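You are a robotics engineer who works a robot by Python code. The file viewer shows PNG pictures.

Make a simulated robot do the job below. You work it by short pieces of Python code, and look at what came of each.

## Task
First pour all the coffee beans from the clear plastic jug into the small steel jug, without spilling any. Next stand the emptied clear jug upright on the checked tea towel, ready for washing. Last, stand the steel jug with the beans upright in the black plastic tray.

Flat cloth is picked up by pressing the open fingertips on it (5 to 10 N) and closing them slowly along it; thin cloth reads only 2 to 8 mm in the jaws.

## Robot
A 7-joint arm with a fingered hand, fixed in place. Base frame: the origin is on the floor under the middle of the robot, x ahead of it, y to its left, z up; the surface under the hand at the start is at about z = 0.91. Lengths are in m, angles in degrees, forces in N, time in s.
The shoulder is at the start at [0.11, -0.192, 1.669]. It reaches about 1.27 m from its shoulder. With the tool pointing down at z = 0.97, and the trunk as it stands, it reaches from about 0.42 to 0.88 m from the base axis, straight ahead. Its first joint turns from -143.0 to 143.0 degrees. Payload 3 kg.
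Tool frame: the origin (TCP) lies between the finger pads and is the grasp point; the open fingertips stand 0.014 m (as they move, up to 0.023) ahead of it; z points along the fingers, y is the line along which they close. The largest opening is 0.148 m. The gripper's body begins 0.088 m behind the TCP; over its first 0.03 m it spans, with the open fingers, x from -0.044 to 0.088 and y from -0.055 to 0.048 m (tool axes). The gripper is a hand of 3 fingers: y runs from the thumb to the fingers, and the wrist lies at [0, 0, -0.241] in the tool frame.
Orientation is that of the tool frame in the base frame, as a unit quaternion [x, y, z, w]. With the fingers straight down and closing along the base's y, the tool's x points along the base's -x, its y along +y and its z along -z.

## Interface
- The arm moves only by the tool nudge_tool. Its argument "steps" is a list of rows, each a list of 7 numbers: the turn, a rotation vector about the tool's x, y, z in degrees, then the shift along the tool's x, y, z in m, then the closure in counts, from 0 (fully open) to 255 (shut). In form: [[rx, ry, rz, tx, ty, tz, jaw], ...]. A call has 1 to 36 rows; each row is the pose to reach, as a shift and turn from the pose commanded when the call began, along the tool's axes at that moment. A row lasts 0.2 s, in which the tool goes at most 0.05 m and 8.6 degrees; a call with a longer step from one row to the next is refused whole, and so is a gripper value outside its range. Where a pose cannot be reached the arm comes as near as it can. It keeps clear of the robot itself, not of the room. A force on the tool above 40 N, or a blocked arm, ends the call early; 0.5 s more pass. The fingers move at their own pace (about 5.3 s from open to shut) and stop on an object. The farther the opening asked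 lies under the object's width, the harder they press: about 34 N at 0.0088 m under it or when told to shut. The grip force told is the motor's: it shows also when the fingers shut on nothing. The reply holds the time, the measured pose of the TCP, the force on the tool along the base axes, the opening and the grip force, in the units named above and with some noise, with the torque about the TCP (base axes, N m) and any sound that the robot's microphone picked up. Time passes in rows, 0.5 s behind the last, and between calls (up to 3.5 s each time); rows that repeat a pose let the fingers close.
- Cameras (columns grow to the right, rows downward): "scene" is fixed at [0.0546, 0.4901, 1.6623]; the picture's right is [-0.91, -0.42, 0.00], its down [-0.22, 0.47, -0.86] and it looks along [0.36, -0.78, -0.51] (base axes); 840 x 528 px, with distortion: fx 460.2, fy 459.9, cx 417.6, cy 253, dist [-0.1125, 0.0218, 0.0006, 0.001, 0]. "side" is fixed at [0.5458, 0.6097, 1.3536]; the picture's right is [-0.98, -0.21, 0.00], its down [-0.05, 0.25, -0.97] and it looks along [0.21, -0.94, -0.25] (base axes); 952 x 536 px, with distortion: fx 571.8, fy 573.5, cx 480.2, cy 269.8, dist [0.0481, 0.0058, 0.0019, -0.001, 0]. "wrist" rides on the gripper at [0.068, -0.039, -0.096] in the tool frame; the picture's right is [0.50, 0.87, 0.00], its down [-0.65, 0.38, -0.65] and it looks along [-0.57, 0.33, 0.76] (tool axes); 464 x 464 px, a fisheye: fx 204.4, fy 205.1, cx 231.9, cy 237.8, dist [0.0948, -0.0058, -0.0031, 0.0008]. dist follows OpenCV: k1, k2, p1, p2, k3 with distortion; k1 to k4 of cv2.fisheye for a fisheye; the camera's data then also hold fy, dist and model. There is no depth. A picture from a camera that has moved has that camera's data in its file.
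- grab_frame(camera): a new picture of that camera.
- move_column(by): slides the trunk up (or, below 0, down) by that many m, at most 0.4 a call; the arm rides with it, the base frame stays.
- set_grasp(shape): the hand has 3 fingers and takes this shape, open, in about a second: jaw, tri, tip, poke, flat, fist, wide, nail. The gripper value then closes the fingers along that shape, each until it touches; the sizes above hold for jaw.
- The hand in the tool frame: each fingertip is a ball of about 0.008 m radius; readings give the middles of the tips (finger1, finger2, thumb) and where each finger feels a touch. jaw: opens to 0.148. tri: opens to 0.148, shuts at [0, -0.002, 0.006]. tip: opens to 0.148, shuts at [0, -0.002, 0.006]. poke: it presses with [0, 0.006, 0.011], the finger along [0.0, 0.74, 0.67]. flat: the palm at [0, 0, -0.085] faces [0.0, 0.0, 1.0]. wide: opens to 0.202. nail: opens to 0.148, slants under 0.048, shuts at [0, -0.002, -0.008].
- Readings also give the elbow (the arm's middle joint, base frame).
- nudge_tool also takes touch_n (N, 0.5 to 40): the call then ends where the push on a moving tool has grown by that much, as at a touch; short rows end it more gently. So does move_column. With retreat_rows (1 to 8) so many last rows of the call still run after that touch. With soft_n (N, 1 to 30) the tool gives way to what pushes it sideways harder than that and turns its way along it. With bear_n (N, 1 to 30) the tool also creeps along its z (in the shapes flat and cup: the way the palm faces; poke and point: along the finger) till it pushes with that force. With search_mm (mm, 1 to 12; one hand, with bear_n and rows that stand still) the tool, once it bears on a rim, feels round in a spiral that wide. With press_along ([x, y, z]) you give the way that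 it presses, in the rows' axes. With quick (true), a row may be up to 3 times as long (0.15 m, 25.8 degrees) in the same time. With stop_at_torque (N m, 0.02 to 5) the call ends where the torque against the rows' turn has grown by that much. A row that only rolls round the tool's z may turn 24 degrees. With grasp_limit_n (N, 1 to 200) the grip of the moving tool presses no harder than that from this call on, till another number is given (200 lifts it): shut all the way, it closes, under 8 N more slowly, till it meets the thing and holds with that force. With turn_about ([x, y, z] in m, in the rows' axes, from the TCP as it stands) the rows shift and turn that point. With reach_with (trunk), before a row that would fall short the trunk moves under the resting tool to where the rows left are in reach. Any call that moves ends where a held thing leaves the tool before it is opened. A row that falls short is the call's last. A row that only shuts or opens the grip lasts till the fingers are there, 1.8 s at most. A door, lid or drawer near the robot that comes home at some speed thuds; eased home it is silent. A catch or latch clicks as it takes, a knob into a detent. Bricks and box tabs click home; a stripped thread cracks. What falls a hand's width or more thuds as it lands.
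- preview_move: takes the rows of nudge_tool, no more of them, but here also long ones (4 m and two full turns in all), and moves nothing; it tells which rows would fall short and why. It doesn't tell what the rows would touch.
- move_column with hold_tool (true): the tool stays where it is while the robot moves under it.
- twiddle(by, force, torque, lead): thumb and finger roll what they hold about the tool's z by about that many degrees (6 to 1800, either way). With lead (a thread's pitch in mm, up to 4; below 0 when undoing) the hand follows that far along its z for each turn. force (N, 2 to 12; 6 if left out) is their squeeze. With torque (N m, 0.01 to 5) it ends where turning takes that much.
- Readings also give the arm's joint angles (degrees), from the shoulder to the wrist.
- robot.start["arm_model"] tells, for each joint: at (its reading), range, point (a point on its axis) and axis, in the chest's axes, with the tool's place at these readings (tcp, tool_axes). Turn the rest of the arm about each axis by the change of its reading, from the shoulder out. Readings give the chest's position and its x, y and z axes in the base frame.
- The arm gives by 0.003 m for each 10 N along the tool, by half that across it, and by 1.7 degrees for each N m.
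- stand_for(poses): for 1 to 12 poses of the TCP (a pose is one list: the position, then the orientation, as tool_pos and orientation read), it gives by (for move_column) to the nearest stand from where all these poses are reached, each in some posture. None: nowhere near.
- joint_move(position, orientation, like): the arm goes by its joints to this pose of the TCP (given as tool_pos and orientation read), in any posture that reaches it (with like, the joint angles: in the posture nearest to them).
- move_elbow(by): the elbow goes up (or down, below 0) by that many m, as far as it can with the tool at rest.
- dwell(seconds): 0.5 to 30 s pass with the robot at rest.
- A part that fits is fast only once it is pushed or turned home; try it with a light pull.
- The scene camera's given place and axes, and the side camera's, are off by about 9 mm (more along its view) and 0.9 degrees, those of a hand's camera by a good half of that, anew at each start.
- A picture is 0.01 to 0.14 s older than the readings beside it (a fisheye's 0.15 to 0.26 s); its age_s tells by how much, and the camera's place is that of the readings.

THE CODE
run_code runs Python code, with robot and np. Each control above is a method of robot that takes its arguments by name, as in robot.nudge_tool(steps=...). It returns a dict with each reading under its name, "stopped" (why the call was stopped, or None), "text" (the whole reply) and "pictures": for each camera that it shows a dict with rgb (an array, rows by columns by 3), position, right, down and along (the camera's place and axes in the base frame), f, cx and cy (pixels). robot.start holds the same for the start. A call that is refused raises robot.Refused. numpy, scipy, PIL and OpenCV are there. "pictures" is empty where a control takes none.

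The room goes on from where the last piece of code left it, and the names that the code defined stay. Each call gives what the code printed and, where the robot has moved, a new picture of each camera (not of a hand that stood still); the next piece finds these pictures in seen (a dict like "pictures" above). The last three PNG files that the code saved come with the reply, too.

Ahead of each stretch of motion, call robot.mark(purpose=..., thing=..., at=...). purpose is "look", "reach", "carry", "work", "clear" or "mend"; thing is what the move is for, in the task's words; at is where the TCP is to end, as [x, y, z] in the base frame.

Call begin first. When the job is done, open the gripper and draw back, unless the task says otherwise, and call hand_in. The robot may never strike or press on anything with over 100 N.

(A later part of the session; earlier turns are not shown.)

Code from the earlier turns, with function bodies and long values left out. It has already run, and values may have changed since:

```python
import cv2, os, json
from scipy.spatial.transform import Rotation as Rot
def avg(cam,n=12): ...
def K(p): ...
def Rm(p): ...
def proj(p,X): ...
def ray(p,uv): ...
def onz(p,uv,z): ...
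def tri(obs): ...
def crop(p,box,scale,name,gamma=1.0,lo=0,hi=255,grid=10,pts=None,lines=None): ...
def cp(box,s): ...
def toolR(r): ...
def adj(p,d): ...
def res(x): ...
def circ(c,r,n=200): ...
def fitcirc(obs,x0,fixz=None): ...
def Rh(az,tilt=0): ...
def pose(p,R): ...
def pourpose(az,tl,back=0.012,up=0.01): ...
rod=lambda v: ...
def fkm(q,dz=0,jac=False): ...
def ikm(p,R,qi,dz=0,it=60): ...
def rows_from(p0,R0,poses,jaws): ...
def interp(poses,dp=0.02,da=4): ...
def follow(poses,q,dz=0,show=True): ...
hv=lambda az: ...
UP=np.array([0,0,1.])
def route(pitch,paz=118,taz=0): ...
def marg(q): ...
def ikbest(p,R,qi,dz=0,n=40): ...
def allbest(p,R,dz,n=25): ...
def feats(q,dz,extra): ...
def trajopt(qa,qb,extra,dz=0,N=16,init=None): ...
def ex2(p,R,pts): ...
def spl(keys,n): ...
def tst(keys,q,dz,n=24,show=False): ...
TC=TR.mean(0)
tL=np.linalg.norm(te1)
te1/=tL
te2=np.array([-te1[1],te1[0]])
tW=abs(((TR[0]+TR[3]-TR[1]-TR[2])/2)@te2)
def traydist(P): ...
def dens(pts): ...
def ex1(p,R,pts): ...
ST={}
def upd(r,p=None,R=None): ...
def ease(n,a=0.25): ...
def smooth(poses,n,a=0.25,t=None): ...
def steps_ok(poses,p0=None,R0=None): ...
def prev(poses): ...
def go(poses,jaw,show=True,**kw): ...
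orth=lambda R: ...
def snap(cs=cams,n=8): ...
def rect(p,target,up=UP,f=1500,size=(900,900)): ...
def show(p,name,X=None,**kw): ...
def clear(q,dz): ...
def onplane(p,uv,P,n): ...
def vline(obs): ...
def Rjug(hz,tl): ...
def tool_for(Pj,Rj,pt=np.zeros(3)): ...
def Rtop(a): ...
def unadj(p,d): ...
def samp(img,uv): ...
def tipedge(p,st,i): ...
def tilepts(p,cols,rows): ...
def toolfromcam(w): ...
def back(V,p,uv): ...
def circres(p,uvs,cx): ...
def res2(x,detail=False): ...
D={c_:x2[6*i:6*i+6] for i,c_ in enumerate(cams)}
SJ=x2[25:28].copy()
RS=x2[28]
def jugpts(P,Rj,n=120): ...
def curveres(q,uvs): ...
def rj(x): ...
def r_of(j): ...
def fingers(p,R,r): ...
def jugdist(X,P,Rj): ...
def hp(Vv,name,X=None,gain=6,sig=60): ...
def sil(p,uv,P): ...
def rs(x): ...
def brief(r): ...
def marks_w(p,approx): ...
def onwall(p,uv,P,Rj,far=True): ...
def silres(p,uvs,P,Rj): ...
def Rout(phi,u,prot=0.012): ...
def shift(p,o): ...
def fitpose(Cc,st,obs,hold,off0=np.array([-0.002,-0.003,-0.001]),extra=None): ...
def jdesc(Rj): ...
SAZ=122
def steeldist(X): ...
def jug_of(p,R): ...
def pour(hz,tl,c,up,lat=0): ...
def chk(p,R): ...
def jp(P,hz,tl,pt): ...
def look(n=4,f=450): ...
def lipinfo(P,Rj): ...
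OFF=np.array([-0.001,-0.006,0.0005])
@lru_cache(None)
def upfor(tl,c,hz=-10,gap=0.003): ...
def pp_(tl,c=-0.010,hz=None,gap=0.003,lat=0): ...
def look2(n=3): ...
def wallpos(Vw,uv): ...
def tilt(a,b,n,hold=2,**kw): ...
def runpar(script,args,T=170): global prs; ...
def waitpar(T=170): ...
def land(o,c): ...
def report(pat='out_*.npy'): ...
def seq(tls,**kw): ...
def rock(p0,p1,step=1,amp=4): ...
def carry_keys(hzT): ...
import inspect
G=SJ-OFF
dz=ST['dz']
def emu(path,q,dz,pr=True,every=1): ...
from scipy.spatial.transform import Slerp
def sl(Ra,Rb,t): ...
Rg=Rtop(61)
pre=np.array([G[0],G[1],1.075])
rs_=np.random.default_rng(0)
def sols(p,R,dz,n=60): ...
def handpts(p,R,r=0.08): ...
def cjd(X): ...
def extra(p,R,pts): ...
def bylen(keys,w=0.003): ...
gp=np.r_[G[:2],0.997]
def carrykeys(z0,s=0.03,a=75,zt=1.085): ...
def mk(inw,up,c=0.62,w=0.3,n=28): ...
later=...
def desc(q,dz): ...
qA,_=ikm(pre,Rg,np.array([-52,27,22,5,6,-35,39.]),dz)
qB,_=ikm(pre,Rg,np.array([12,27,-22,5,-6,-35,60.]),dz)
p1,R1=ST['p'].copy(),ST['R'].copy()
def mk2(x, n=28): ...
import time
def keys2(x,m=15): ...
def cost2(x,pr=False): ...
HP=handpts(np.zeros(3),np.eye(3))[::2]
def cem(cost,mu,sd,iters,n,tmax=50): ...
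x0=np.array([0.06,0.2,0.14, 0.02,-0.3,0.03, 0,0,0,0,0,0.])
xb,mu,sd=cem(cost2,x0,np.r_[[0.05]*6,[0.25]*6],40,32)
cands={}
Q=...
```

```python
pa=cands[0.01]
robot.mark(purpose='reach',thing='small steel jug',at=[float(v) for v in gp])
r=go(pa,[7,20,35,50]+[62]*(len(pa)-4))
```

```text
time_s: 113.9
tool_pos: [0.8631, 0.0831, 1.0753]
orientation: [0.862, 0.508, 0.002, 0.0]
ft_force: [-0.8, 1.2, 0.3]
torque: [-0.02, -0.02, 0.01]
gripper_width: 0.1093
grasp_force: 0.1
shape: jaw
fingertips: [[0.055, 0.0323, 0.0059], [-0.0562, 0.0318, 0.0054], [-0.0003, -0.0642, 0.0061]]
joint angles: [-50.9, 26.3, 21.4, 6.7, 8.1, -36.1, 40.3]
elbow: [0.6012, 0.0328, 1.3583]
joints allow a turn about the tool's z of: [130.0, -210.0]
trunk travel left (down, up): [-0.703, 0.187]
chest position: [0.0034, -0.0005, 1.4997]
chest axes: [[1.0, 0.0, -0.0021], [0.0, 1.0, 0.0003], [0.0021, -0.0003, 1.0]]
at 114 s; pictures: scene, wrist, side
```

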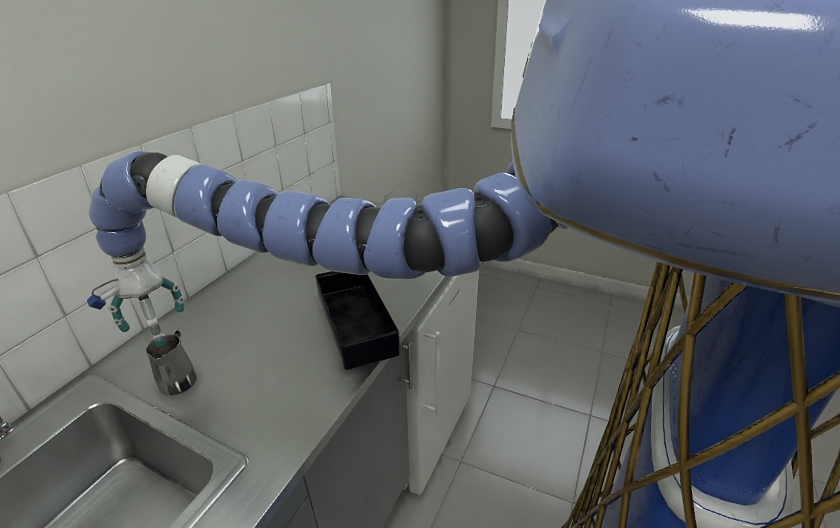

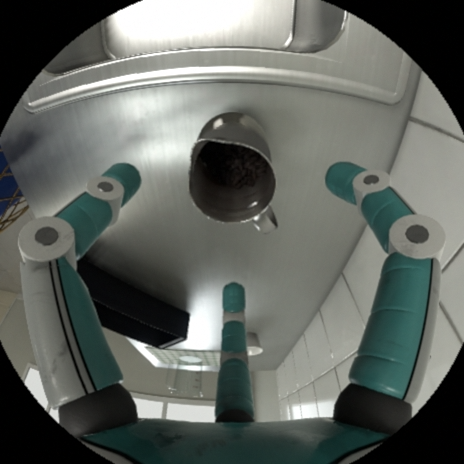

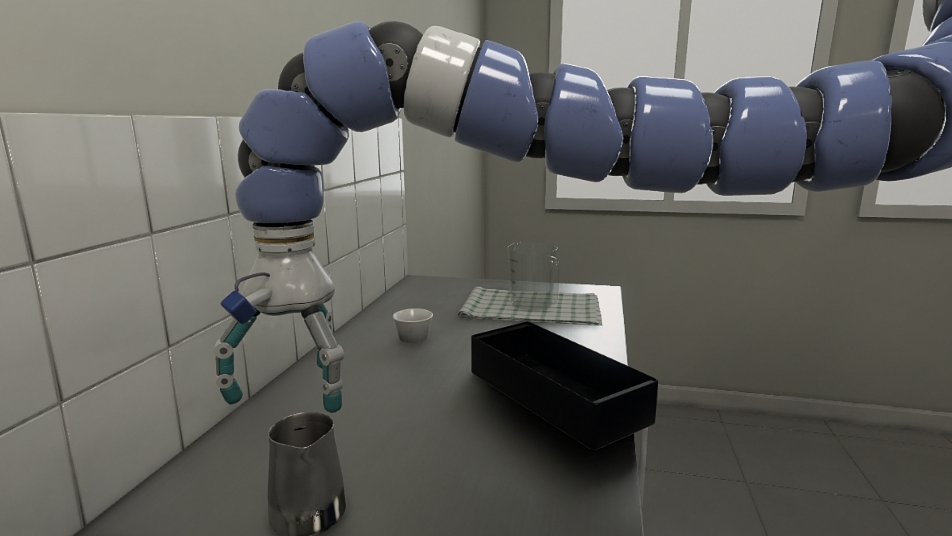

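```python
S=snap(n=12)
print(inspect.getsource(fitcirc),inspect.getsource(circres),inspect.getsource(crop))
V=rect(S['wrist'],G,up=hv(91),f=1100,size=(900,900))
X=np.vstack([circ(G,RS,24),G+0.043*hv(SAZ),G+0.07*hv(-57)-0.018*UP,circ(G-0.106*UP,0.043,24)])
show(V,'w1.png',X)
V2=dict(V);V2['rgb']=255*np.clip(V['rgb']/255,0,1)**0.6
show(V2,'w2.png')
V3=rect(S['side'],SJ+0.02*UP,f=2000,size=(900,900))
tips=ST['mp']+np.array(ST['r']['fingertips'])@ST['mR'].T
show(V3,'s1.png',np.vstack([circ(SJ,RS,24),tips+OFF]))
```

```text
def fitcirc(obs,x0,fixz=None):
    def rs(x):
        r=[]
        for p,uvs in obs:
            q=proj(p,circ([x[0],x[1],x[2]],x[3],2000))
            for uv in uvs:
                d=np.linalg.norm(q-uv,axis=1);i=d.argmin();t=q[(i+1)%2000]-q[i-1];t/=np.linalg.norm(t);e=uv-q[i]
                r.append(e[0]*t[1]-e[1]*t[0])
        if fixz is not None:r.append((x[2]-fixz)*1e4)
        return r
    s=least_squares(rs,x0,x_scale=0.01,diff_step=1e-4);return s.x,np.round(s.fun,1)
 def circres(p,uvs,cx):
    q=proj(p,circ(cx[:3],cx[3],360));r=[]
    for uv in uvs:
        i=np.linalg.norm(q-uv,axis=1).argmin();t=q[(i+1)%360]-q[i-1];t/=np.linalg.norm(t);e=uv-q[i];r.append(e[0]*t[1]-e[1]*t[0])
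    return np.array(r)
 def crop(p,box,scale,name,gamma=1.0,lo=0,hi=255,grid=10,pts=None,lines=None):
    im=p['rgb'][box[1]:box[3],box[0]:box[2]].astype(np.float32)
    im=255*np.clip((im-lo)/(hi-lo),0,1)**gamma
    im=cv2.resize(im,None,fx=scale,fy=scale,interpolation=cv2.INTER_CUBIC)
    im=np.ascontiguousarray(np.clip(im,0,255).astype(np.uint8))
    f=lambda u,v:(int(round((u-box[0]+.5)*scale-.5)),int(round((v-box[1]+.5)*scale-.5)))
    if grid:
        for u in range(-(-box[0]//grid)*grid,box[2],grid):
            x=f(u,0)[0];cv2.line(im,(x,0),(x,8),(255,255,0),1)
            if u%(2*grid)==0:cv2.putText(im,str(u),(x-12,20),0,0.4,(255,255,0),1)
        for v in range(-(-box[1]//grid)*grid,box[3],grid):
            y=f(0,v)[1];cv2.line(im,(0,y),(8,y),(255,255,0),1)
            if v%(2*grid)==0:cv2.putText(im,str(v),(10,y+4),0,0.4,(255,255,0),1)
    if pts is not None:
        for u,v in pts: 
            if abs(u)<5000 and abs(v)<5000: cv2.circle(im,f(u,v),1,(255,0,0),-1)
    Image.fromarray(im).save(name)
at 114 s; pictures: w1.png, w2.png, s1.png
```

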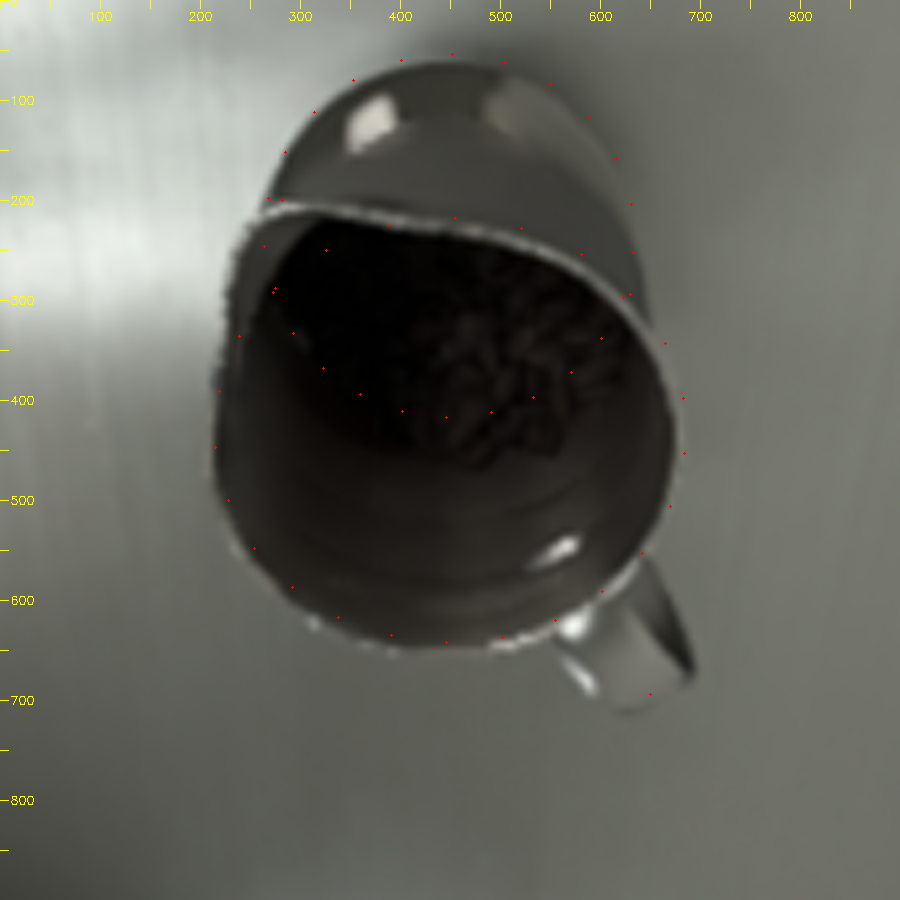

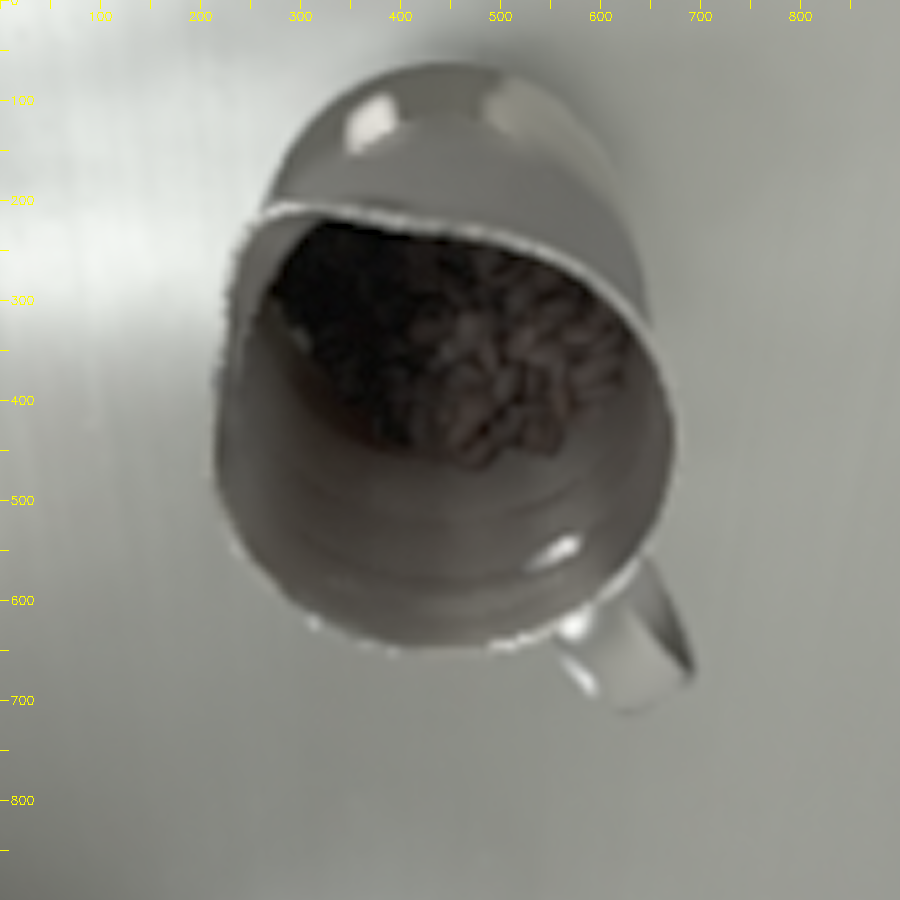

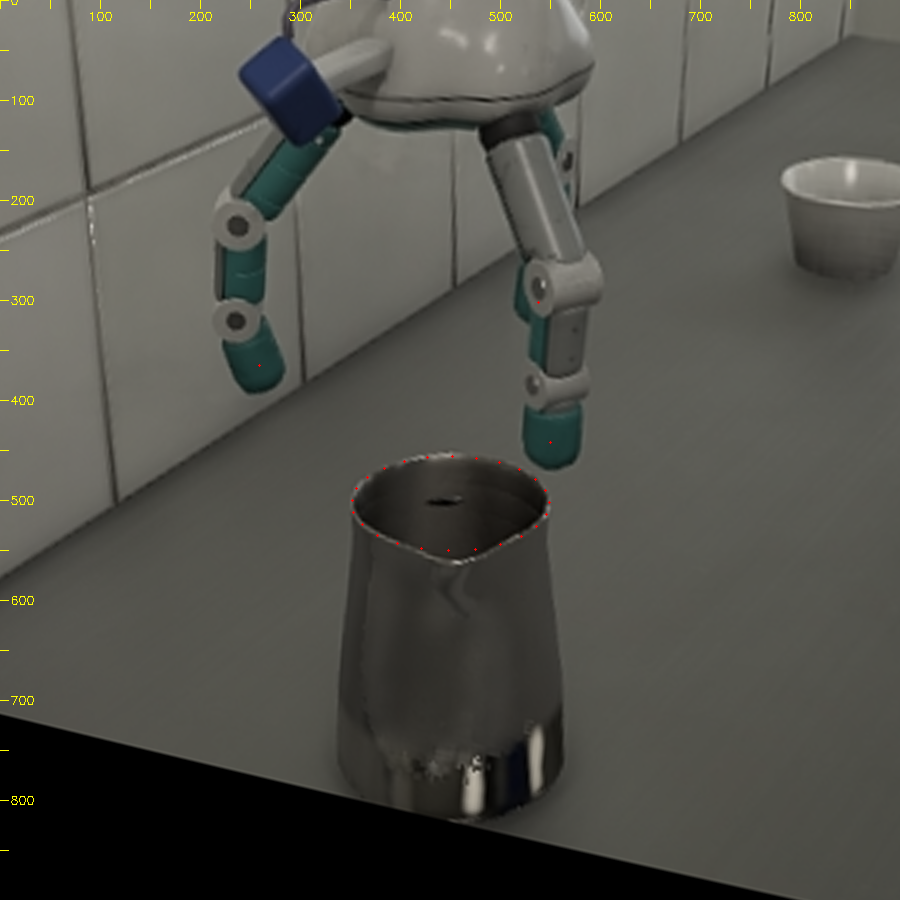

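```python
uv=[(540,250),(590,279),(630,312),(660,362),(674,430),(664,505),(630,572),(590,607),(520,642),(450,650),(390,648),(315,620),(270,588),(236,545),(216,470)]
cx,res=fitcirc([(V,uv)],np.r_[G,RS],fixz=G[2]);print(cx,res,cx[:3]-G)
hs=onz(V,(645,690),G[2]-0.016) if True else None
print('handle',hs,np.degrees(np.arctan2(*(hs-cx[:3])[1::-1])),np.linalg.norm((hs-cx[:3])[:2]))
hs=onz(V,(603,605),G[2]-0.016);print('handle root',np.degrees(np.arctan2(*(hs-cx[:3])[1::-1])))
sp=onz(V,(262,214),G[2]);print('spout',np.degrees(np.arctan2(*(sp-cx[:3])[1::-1])),np.linalg.norm(sp-cx[:3]))
tp=toolfromcam(unadj(S['wrist'],D['wrist']));print('tool (avg from camera data)',tp[0],'cmd',ST['p'])
print(np.degrees(Rot.from_matrix(tp[1]@ST['R'].T).as_rotvec()))
```

```text
[0.8606 0.0818 1.0185 0.0345] [-1.2  0.  -2.6 -0.5  3.1  2.8 -1.6 -0.5 -0.9  2.5 -0.9 -1.4 -2.8 -2.   5.5  0. ] [-0.001 -0.002  0.   ]
handle [0.8982 0.0276 1.0025] -55.21542295606284 0.06596006338159426
handle root -51.41945894168056
spout 123.92558102800754 0.04400553906172368
tool (avg from camera data) [0.8614 0.0834 1.077 ] cmd [0.8616 0.0838 1.075 ]
[ 0.1381  0.0135 -0.0928]
at 114 s; pictures: none, as the robot has not moved
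```

```python
G=cx[:3].copy();Rg=Rtop(64);gp=np.r_[G[:2],0.9985]
pa=smooth([(ST['p'],ST['R']),(np.r_[G[:2],1.035],Rtop(63.5)),(gp,Rg)],8,a=0.3)
later=[(p-0.185*UP,R) for p,R in smooth(carrykeys(gp[2]+0.185),8,a=0.05)]+[(np.r_[TC+0.03*te1,1.0-0.185],Rtop(75))]
t=prev(pa+later);print(t)
if 'every row' in t:
    robot.mark(purpose='reach',thing='small steel jug',at=[float(v) for v in gp])
    r=go(pa+[pa[-1]]*2,[62,62,62,62,68,77,86,95,255,255],grasp_limit_n=18)
```

```text
every row is in reach
time_s: 117.2
tool_pos: [0.8623, 0.0812, 0.9976]
orientation: [0.849, 0.528, -0.002, -0.001]
ft_force: [0.4, -0.3, 0.4]
mean force: [0.35, -0.26, 0.42]
torque: [0.01, 0.0, 0.01]
gripper_width: 0.0696
grasp_force: 18.4
shape: jaw
fingertips: [[0.0366, 0.0206, 0.0059], [-0.0351, 0.0199, 0.0062], [-0.0004, -0.0441, 0.0061]]
touch: [[0.0322, 0.0185, 0.006], [-0.0317, 0.0176, 0.0058], [-0.0007, -0.0393, 0.0061]]
joint angles: [-51.0, 28.5, 20.8, 0.3, 2.8, -29.3, 35.6]
elbow: [0.6084, 0.04, 1.36]
joints allow a turn about the tool's z of: [130.0, -220.0]
trunk travel left (down, up): [-0.703, 0.187]
chest position: [0.0035, -0.0005, 1.4997]
chest axes: [[1.0, 0.0, -0.0022], [0.0, 1.0, 0.0002], [0.0022, -0.0002, 1.0]]
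at 117 s; pictures: scene, wrist, side
```

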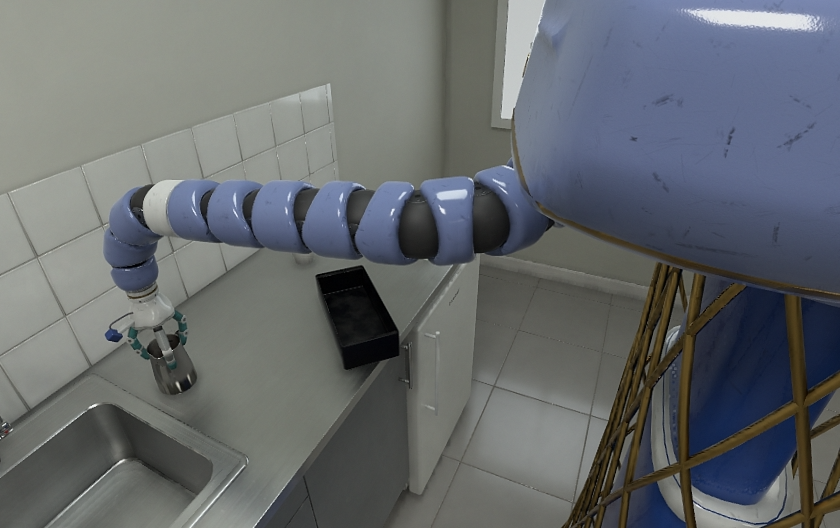

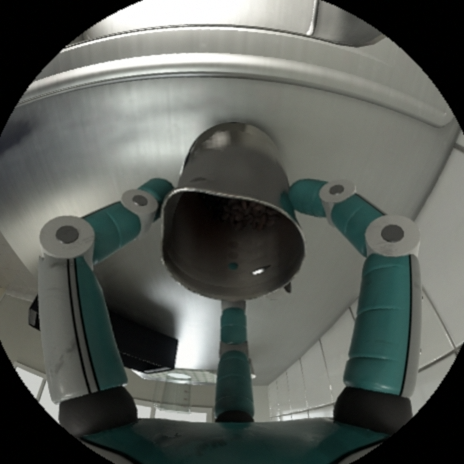

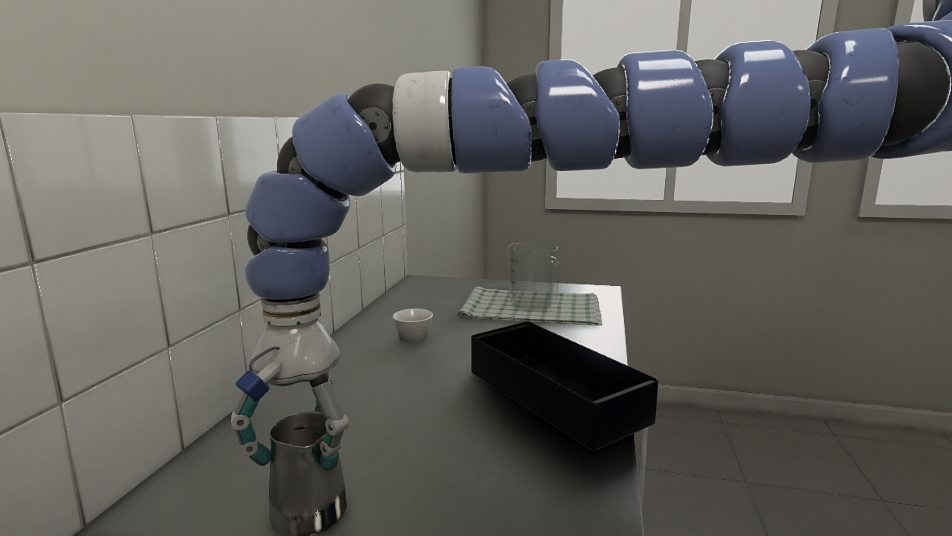

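```python
S=snap(n=10);SG=S
qg=ST['q'].copy();dz=ST['dz']
for n in [8,16,24,32]:
    pa=[(p-0.185*UP,R) for p,R in smooth(carrykeys(gp[2]+0.185),n,a=0.25)]
    print(n,prev(pa+[(np.r_[TC+0.03*te1,1.0-0.185],Rtop(75))]))
Q,E=emu(pa,qg,dz,every=3)
corn=np.array([np.r_[TC+a*tL/2*te1+b*tW/2*te2,0.982] for a,b in [(1,1),(1,-1),(-1,-1),(-1,1),(1,1)]])
X=np.vstack([np.linspace(a,b,12) for a,b in zip(corn[:-1],corn[1:])]);print(corn)
for c in ['scene','side']:
    Vt=rect(S[c],np.r_[TC,0.96],f=2400,size=(900,700));show(Vt,c+'_t.png',np.vstack([X,circ(np.r_[TC+0.03*te1,0.918],0.043,30)]),gamma=0.5)
```

```text
8 every row is in reach
16 every row is in reach
24 every row is in reach
32 every row is in reach
0 [0.86  0.081 0.998] [-51.  28.  21.   0.   3. -29.  35.] 0.0 0.25 (0.347, 0.227)
3 [0.851 0.066 0.994] [-55.  29.  24.  -0.   3. -29.  32.] 0.0 0.26 (0.35, 0.223)
6 [0.83  0.034 0.986] [-62.  29.  30.  -1.   2. -28.  27.] 0.0 0.17 (0.321, 0.215)
9 [ 0.802 -0.011  0.974] [-67.  32.  36.  -5.  -6. -24.  20.] 0.0001 0.0 (0.27, 0.202)
12 [ 0.772 -0.058  0.962] [-57.  37.  36. -11. -25. -19.  22.] 0.0131 0.0 (0.225, 0.186)
15 [ 0.742 -0.104  0.949] [-52.  37.  36. -12. -26. -19.  19.] 0.0327 0.0 (0.182, 0.165)
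18 [ 0.713 -0.151  0.937] [-47.  37.  36. -13. -29. -18.  16.] 0.0492 0.0 (0.134, 0.143)
21 [ 0.683 -0.198  0.925] [-41.  37.  36. -15. -31. -17.  12.] 0.0622 0.0 (0.083, 0.121)
24 [ 0.654 -0.243  0.913] [-34.  37.  36. -16. -35. -15.   9.] 0.0711 0.0 (0.036, 0.1)
27 [ 0.634 -0.275  0.904] [-30.  37.  36. -17. -37. -14.   6.] 0.075 0.0 (0.018, 0.088)
30 [ 0.625 -0.29   0.9  ] [-28.  37.  36. -17. -37. -15.   4.] 0.0767 0.0 (0.018, 0.088)
[[ 0.7605 -0.33    0.982 ]
 [ 0.6678 -0.4257  0.982 ]
 [ 0.4449 -0.2098  0.982 ]
 [ 0.5375 -0.1141  0.982 ]
 [ 0.7605 -0.33    0.982 ]]
at 117 s; pictures: scene, wrist, side, scene_t.png, side_t.png
```

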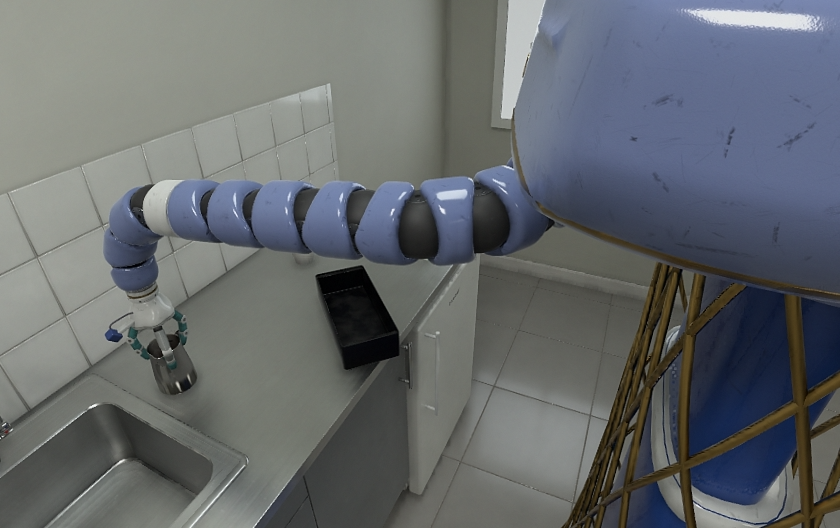

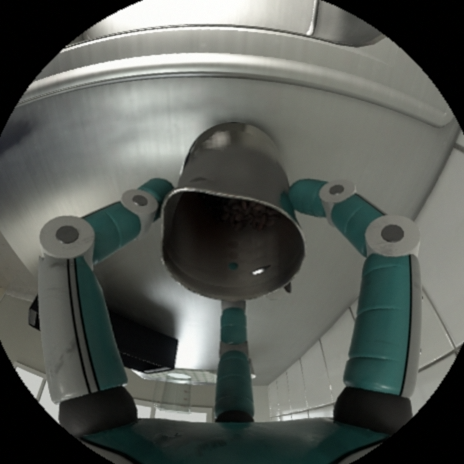

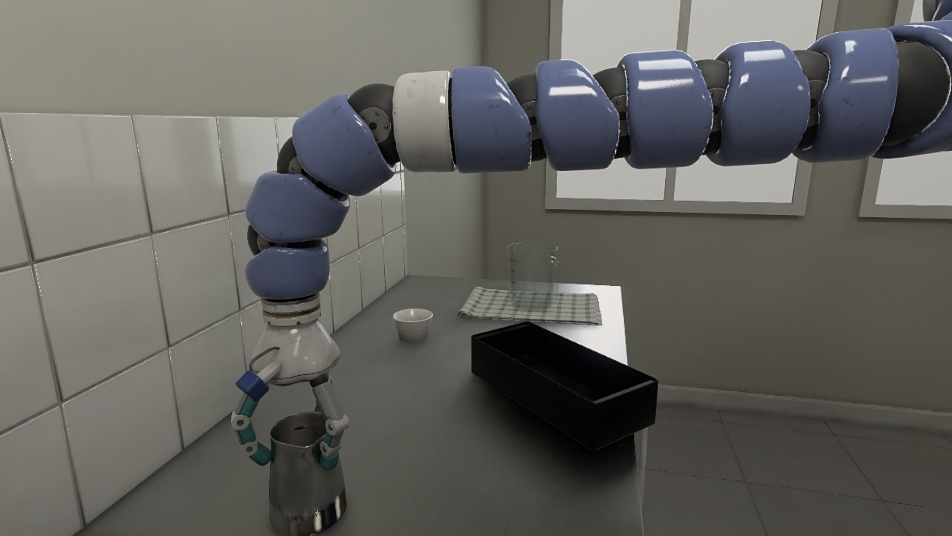

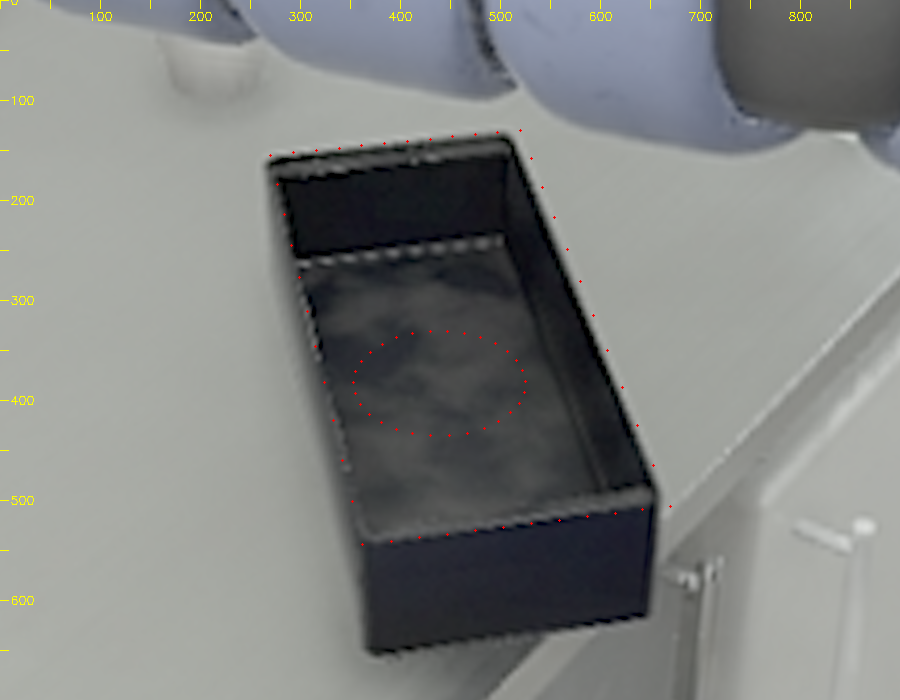

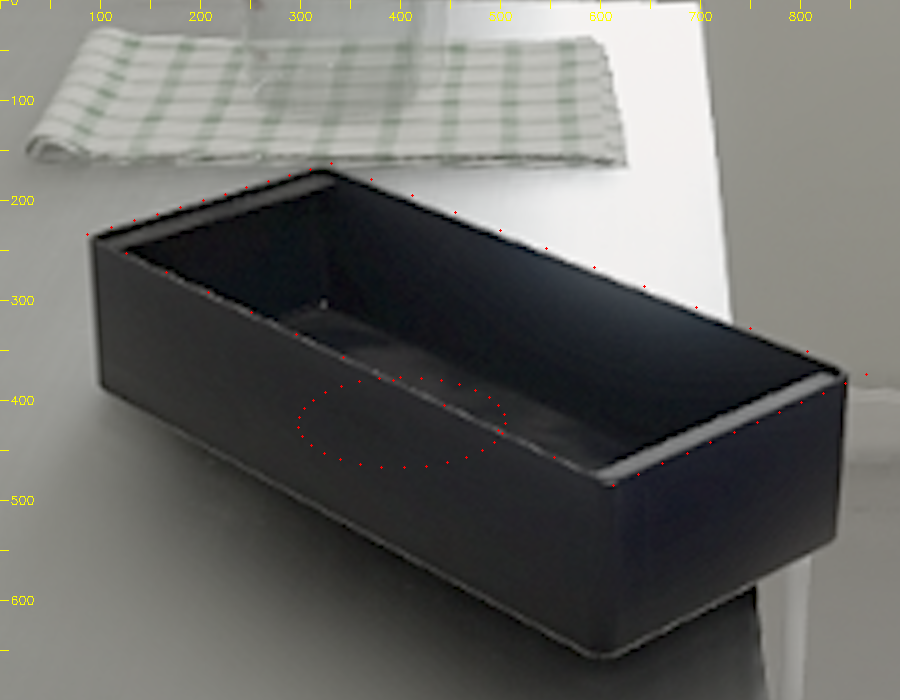

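```python
VT={c:rect(S[c],np.r_[TC,0.96],f=2400,size=(900,700)) for c in ['scene','side']}
cu={'scene':[(264,157),(514,131),(661,501),(362,545)],'side':[(88,237),(327,166),(853,374),(612,485)]}
C4=[]
for i in range(4):
    t=tri([(VT['scene'],cu['scene'][i]),(VT['side'],cu['side'][i])]);print(t);C4.append(t[0] if isinstance(t,tuple) else t)
C4=np.array(C4);print(C4.mean(0),[np.linalg.norm(C4[i]-C4[(i+1)%4]).round(4) for i in range(4)])
e=(C4[0]+C4[1]-C4[2]-C4[3])[:2];print(np.degrees(np.arctan2(e[1],e[0])))
for nm,d in [('-x',[-1,0,0]),('-y',[0,-1,0]),('+y',[0,1,0]),('+z',[0,0,1]),('-z',[0,0,-1])]:
    Q,E=emu([(gp+s*np.array(d),Rg) for s in np.linspace(0,0.06,7)],qg,dz,pr=False);print(nm,np.round(Q[0],1),np.round(Q[-1],1),E.max().round(4))
```

```text
(array([ 0.759 , -0.3239,  0.9836]), [array([0.4, 1. ]), array([-0.7, -1. ])])
(array([ 0.6694, -0.4229,  0.9817]), [array([0.2, 0.5]), array([-0.4, -0.6])])
(array([ 0.4496, -0.2106,  0.9817]), [array([0.1, 0.5]), array([-0.3, -0.5])])
(array([ 0.5376, -0.1139,  0.982 ]), [array([-0.1, -0.6]), array([0.4, 0.6])])
[ 0.6039 -0.2678  0.9822] [np.float64(0.1336), np.float64(0.3056), np.float64(0.1308), np.float64(0.3052)]
-43.74402825633247
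-x [-50.4  28.5  20.5   0.2   3.  -29.2  35.3] [-70.3  29.8  32.7  -1.8   0.4 -27.6  30.8] 0.0001
-y [-50.4  28.5  20.5   0.2   3.  -29.2  35.3] [-53.3  28.5  25.2  -0.1   3.4 -29.   28.8] 0.0001
+y [-50.4  28.5  20.5   0.2   3.  -29.2  35.3] [-42.7  28.3  12.8   0.8   2.2 -29.5  43.2] 0.0001
+z [-50.4  28.5  20.5   0.2   3.  -29.2  35.3] [-53.8  29.4  22.9   1.5   1.2 -31.6  34.2] 0.0001
-z [-50.4  28.5  20.5   0.2   3.  -29.2  35.3] [-44.   26.9  16.1   0.    4.9 -27.5  37.5] 0.0001
at 117 s; pictures: none, as the robot has not moved
```

```python
TC=C4.mean(0)[:2]*0.6+TC*0.4
place=np.r_[TC+0.03*te1-OFF[:2],1.003]
robot.mark(purpose='carry',thing='small steel jug with the beans',at=[float(v) for v in place])
pc,Rc=ST['p'].copy(),ST['R'].copy()
r=robot.move_column(by=0.183);upd(r,pc+0.183*UP,Rc);print(r['text'])
```

```text
time_s: 120.1
tool_pos: [0.8605, 0.0806, 1.1814]
orientation: [0.849, 0.528, -0.002, -0.001]
ft_force: [-0.3, -0.1, -2.5]
torque: [-0.02, -0.02, 0.0]
gripper_width: 0.0697
grasp_force: 18.4
shape: jaw
fingertips: [[0.0374, 0.0194, 0.0062], [-0.0351, 0.0199, 0.0062], [-0.0004, -0.0441, 0.0061]]
touch: [[0.0331, 0.0162, 0.0061], [-0.0313, 0.0181, 0.0054], [-0.0003, -0.0385, 0.0055]]
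joint angles: [-51.1, 28.6, 20.9, 0.1, 2.6, -29.2, 35.6]
elbow: [0.6066, 0.0433, 1.5418]
trunk travel left (down, up): [-0.886, 0.004]
chest position: [0.0039, 0.0002, 1.6813]
chest axes: [[1.0, 0.0, -0.0024], [0.0, 1.0, 0.0002], [0.0024, -0.0002, 1.0]]
at 120 s; pictures: scene, wrist, side
```

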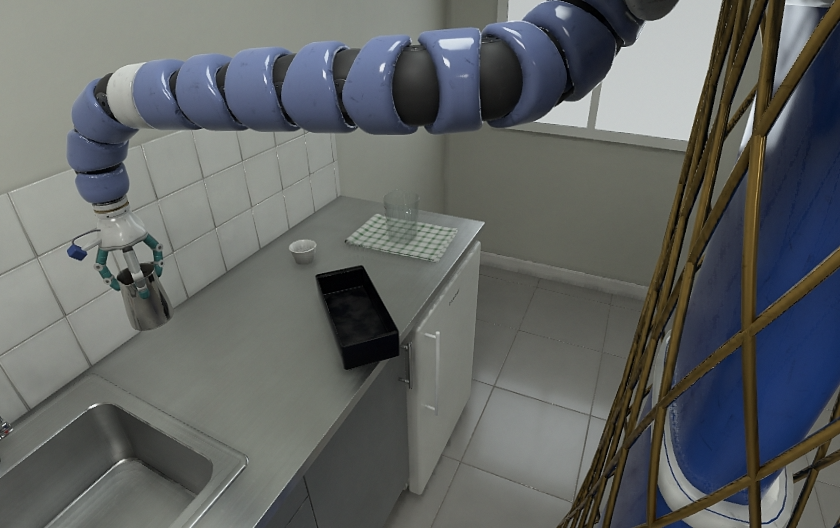

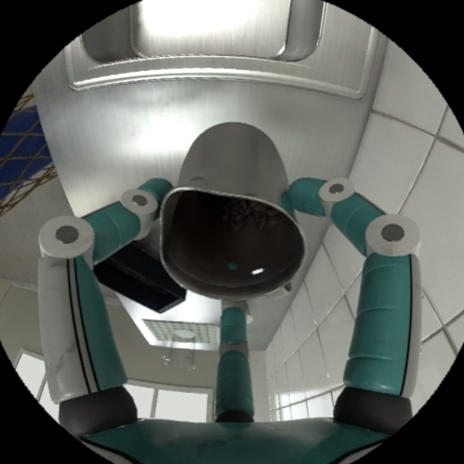

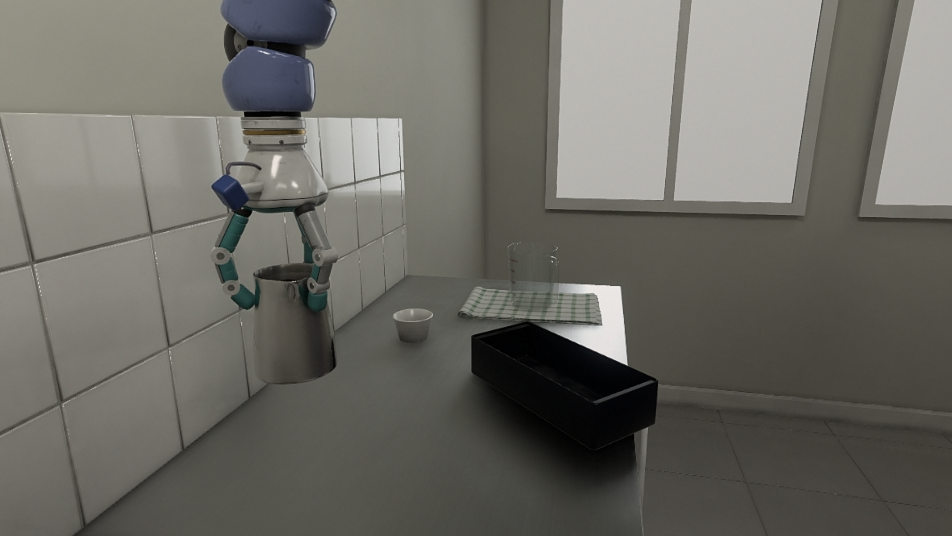

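```python
dz=ST['dz'];A=ST['p'].copy();Rp=Rtop(74)
def carry(zt,n=20,bow=0.012):
    B=np.r_[place[:2],zt];return smooth([(A,Rg),((A+B)/2+UP*bow,Rtop(69)),(B,Rp)],n,a=0.3)
for zt in [1.09,1.1,1.11,1.13]:
    for bow in [0,0.012]:
        pa=carry(zt,bow=bow);print(zt,bow,steps_ok(pa),prev(pa+[(place,Rp)])[:140])
print(place)
```

```text
1.09 0 (np.float64(0.031692787914224814), np.float64(0.7142857142857256)) every row is in reach
1.09 0.012 (np.float64(0.03214478751953112), np.float64(0.7142857142857256)) every row is in reach
1.1 0 (np.float64(0.03155322923511618), np.float64(0.7142857142857256)) every row is in reach
1.1 0.012 (np.float64(0.03196422968600477), np.float64(0.7142857142857256)) every row is in reach
1.11 0 (np.float64(0.031429288135667505), np.float64(0.7142857142857256)) every row is in reach
1.11 0.012 (np.float64(0.03179869497836016), np.float64(0.7142857142857256)) every row is in reach
1.13 0 (np.float64(0.031228979046818782), np.float64(0.7142857142857256)) every row is in reach
1.13 0.012 (np.float64(0.031513620430392096), np.float64(0.7142857142857256)) every row is in reach
[ 0.626  -0.2835  1.003 ]
at 120 s; pictures: scene, wrist, side
```

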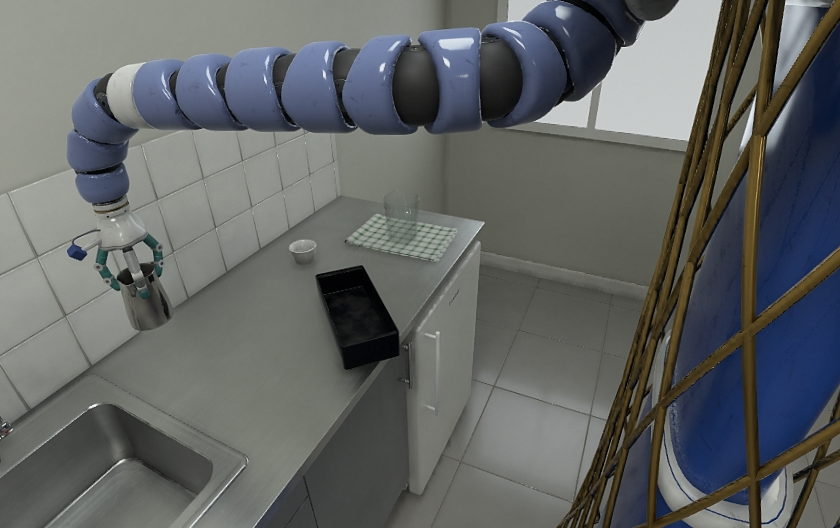

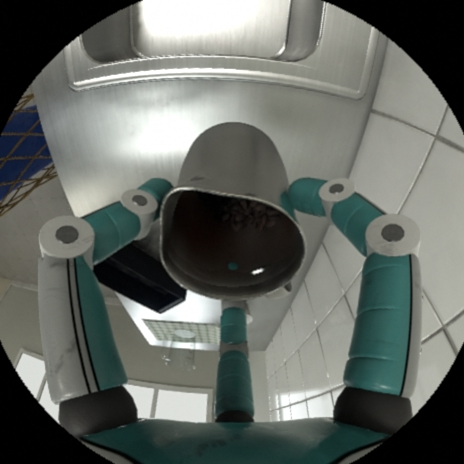

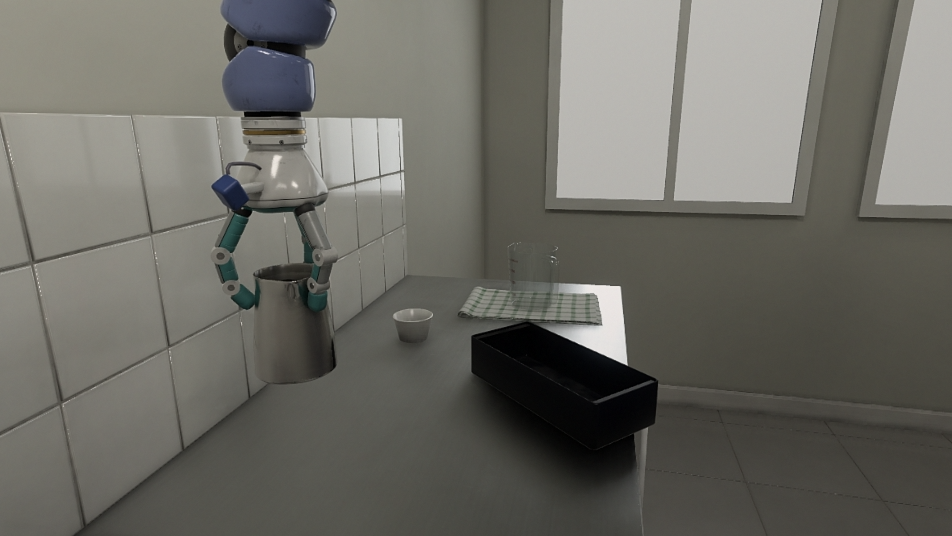

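```python
pa=carry(1.11,bow=0.015)
t=prev(pa+[(place,Rp)]);print(t)
if 'every row' in t:
    r=go(pa,255)
```

```text
every row is in reach
time_s: 126.5
tool_pos: [0.6259, -0.2848, 1.1113]
orientation: [0.8, 0.601, 0.0, 0.0]
ft_force: [0.1, -0.7, -3.1]
torque: [-0.01, -0.01, -0.01]
gripper_width: 0.0701
grasp_force: 18.6
shape: jaw
fingertips: [[0.0379, 0.0185, 0.0062], [-0.0348, 0.019, 0.0057], [0.0, -0.0451, 0.0064]]
touch: [[0.034, 0.0154, 0.0057], [-0.0301, 0.0165, 0.0062], [0.0005, -0.04, 0.0052]]
joint angles: [-3.1, 6.1, 32.7, 28.5, 74.8, -38.9, 43.7]
elbow: [0.3944, -0.4015, 1.3677]
joints allow a turn about the tool's z of: [120.0, -210.0]
trunk travel left (down, up): [-0.886, 0.004]
chest position: [0.0023, -0.0021, 1.6824]
chest axes: [[1.0, 0.0, -0.0014], [0.0, 1.0, 0.0019], [0.0014, -0.0019, 1.0]]
at 127 s; pictures: scene, wrist, side
```

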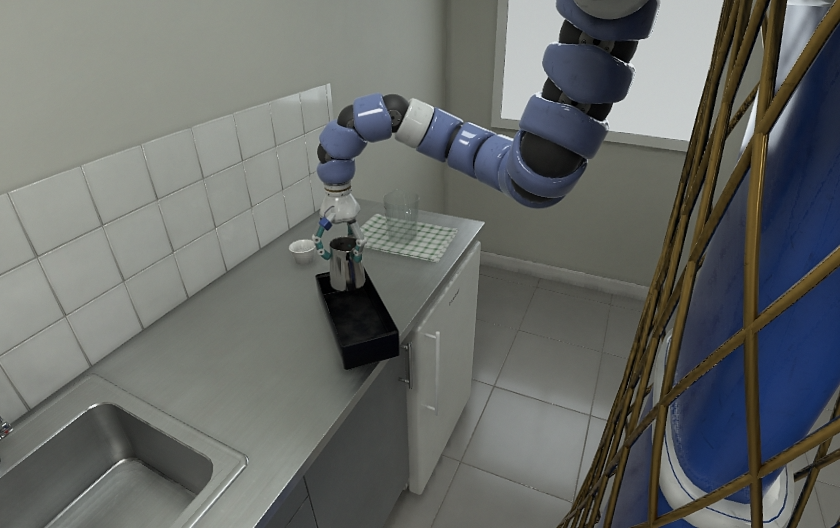

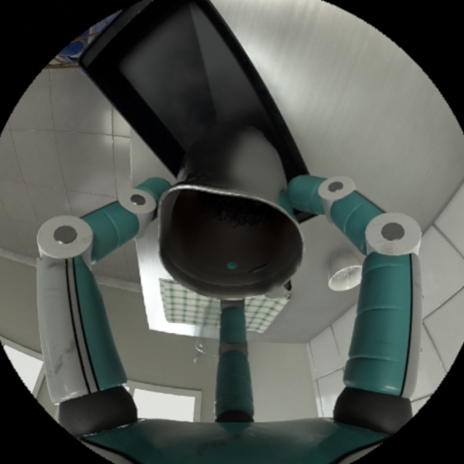

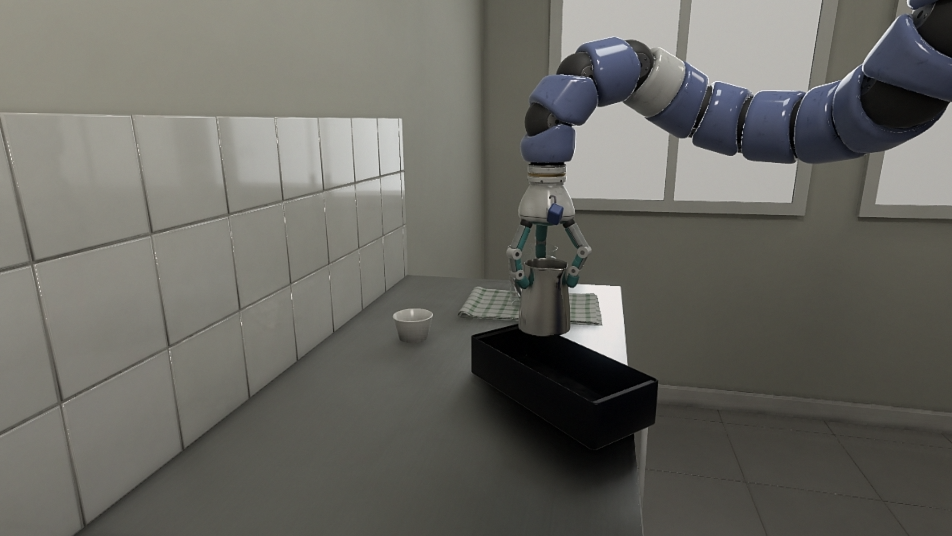

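```python
S=snap(n=10);W=S['wrist']
# top-down map of the rim plane in tray axes, centred on the TCP
def topmap(p,z,c,name,sc=2500,w=700,h=1000,gamma=0.45):
    u,v=np.meshgrid(np.arange(w),np.arange(h))
    XY=c+((u-w/2)/sc)[...,None]*te2+((v-h*0.6)/sc)[...,None]*te1
    m=proj(p,np.c_[XY.reshape(-1,2),np.full(w*h,z)]).reshape(h,w,2).astype(np.float32)
    im=cv2.remap(p['rgb'].astype(np.float32),m[...,0],m[...,1],cv2.INTER_CUBIC)
    th=np.linspace(0,2*np.pi,60)
    crop({'rgb':im},(0,0,w,h),1,name,gamma=gamma,grid=50,pts=np.c_[w/2+0.043*sc*np.cos(th),h*0.6+0.043*sc*np.sin(th)])
print(te1,te2)
topmap(W,0.982,ST['p'][:2],'top.png')
rimc=ST['mp']+OFF+0.0205*UP
for c in ['scene','side']:
    Vt=rect(S[c],rimc-0.09*UP,f=2600,size=(900,900));show(Vt,c+'_t.png',np.vstack([circ(rimc,RS,30),circ(rimc-0.106*UP,0.043,30),circ(np.r_[rimc[:2],0.982],0.043,30)]),gamma=0.55)
```

```text
[ 0.7184 -0.6957] [0.6957 0.7184]
at 127 s; pictures: top.png, scene_t.png, side_t.png
```

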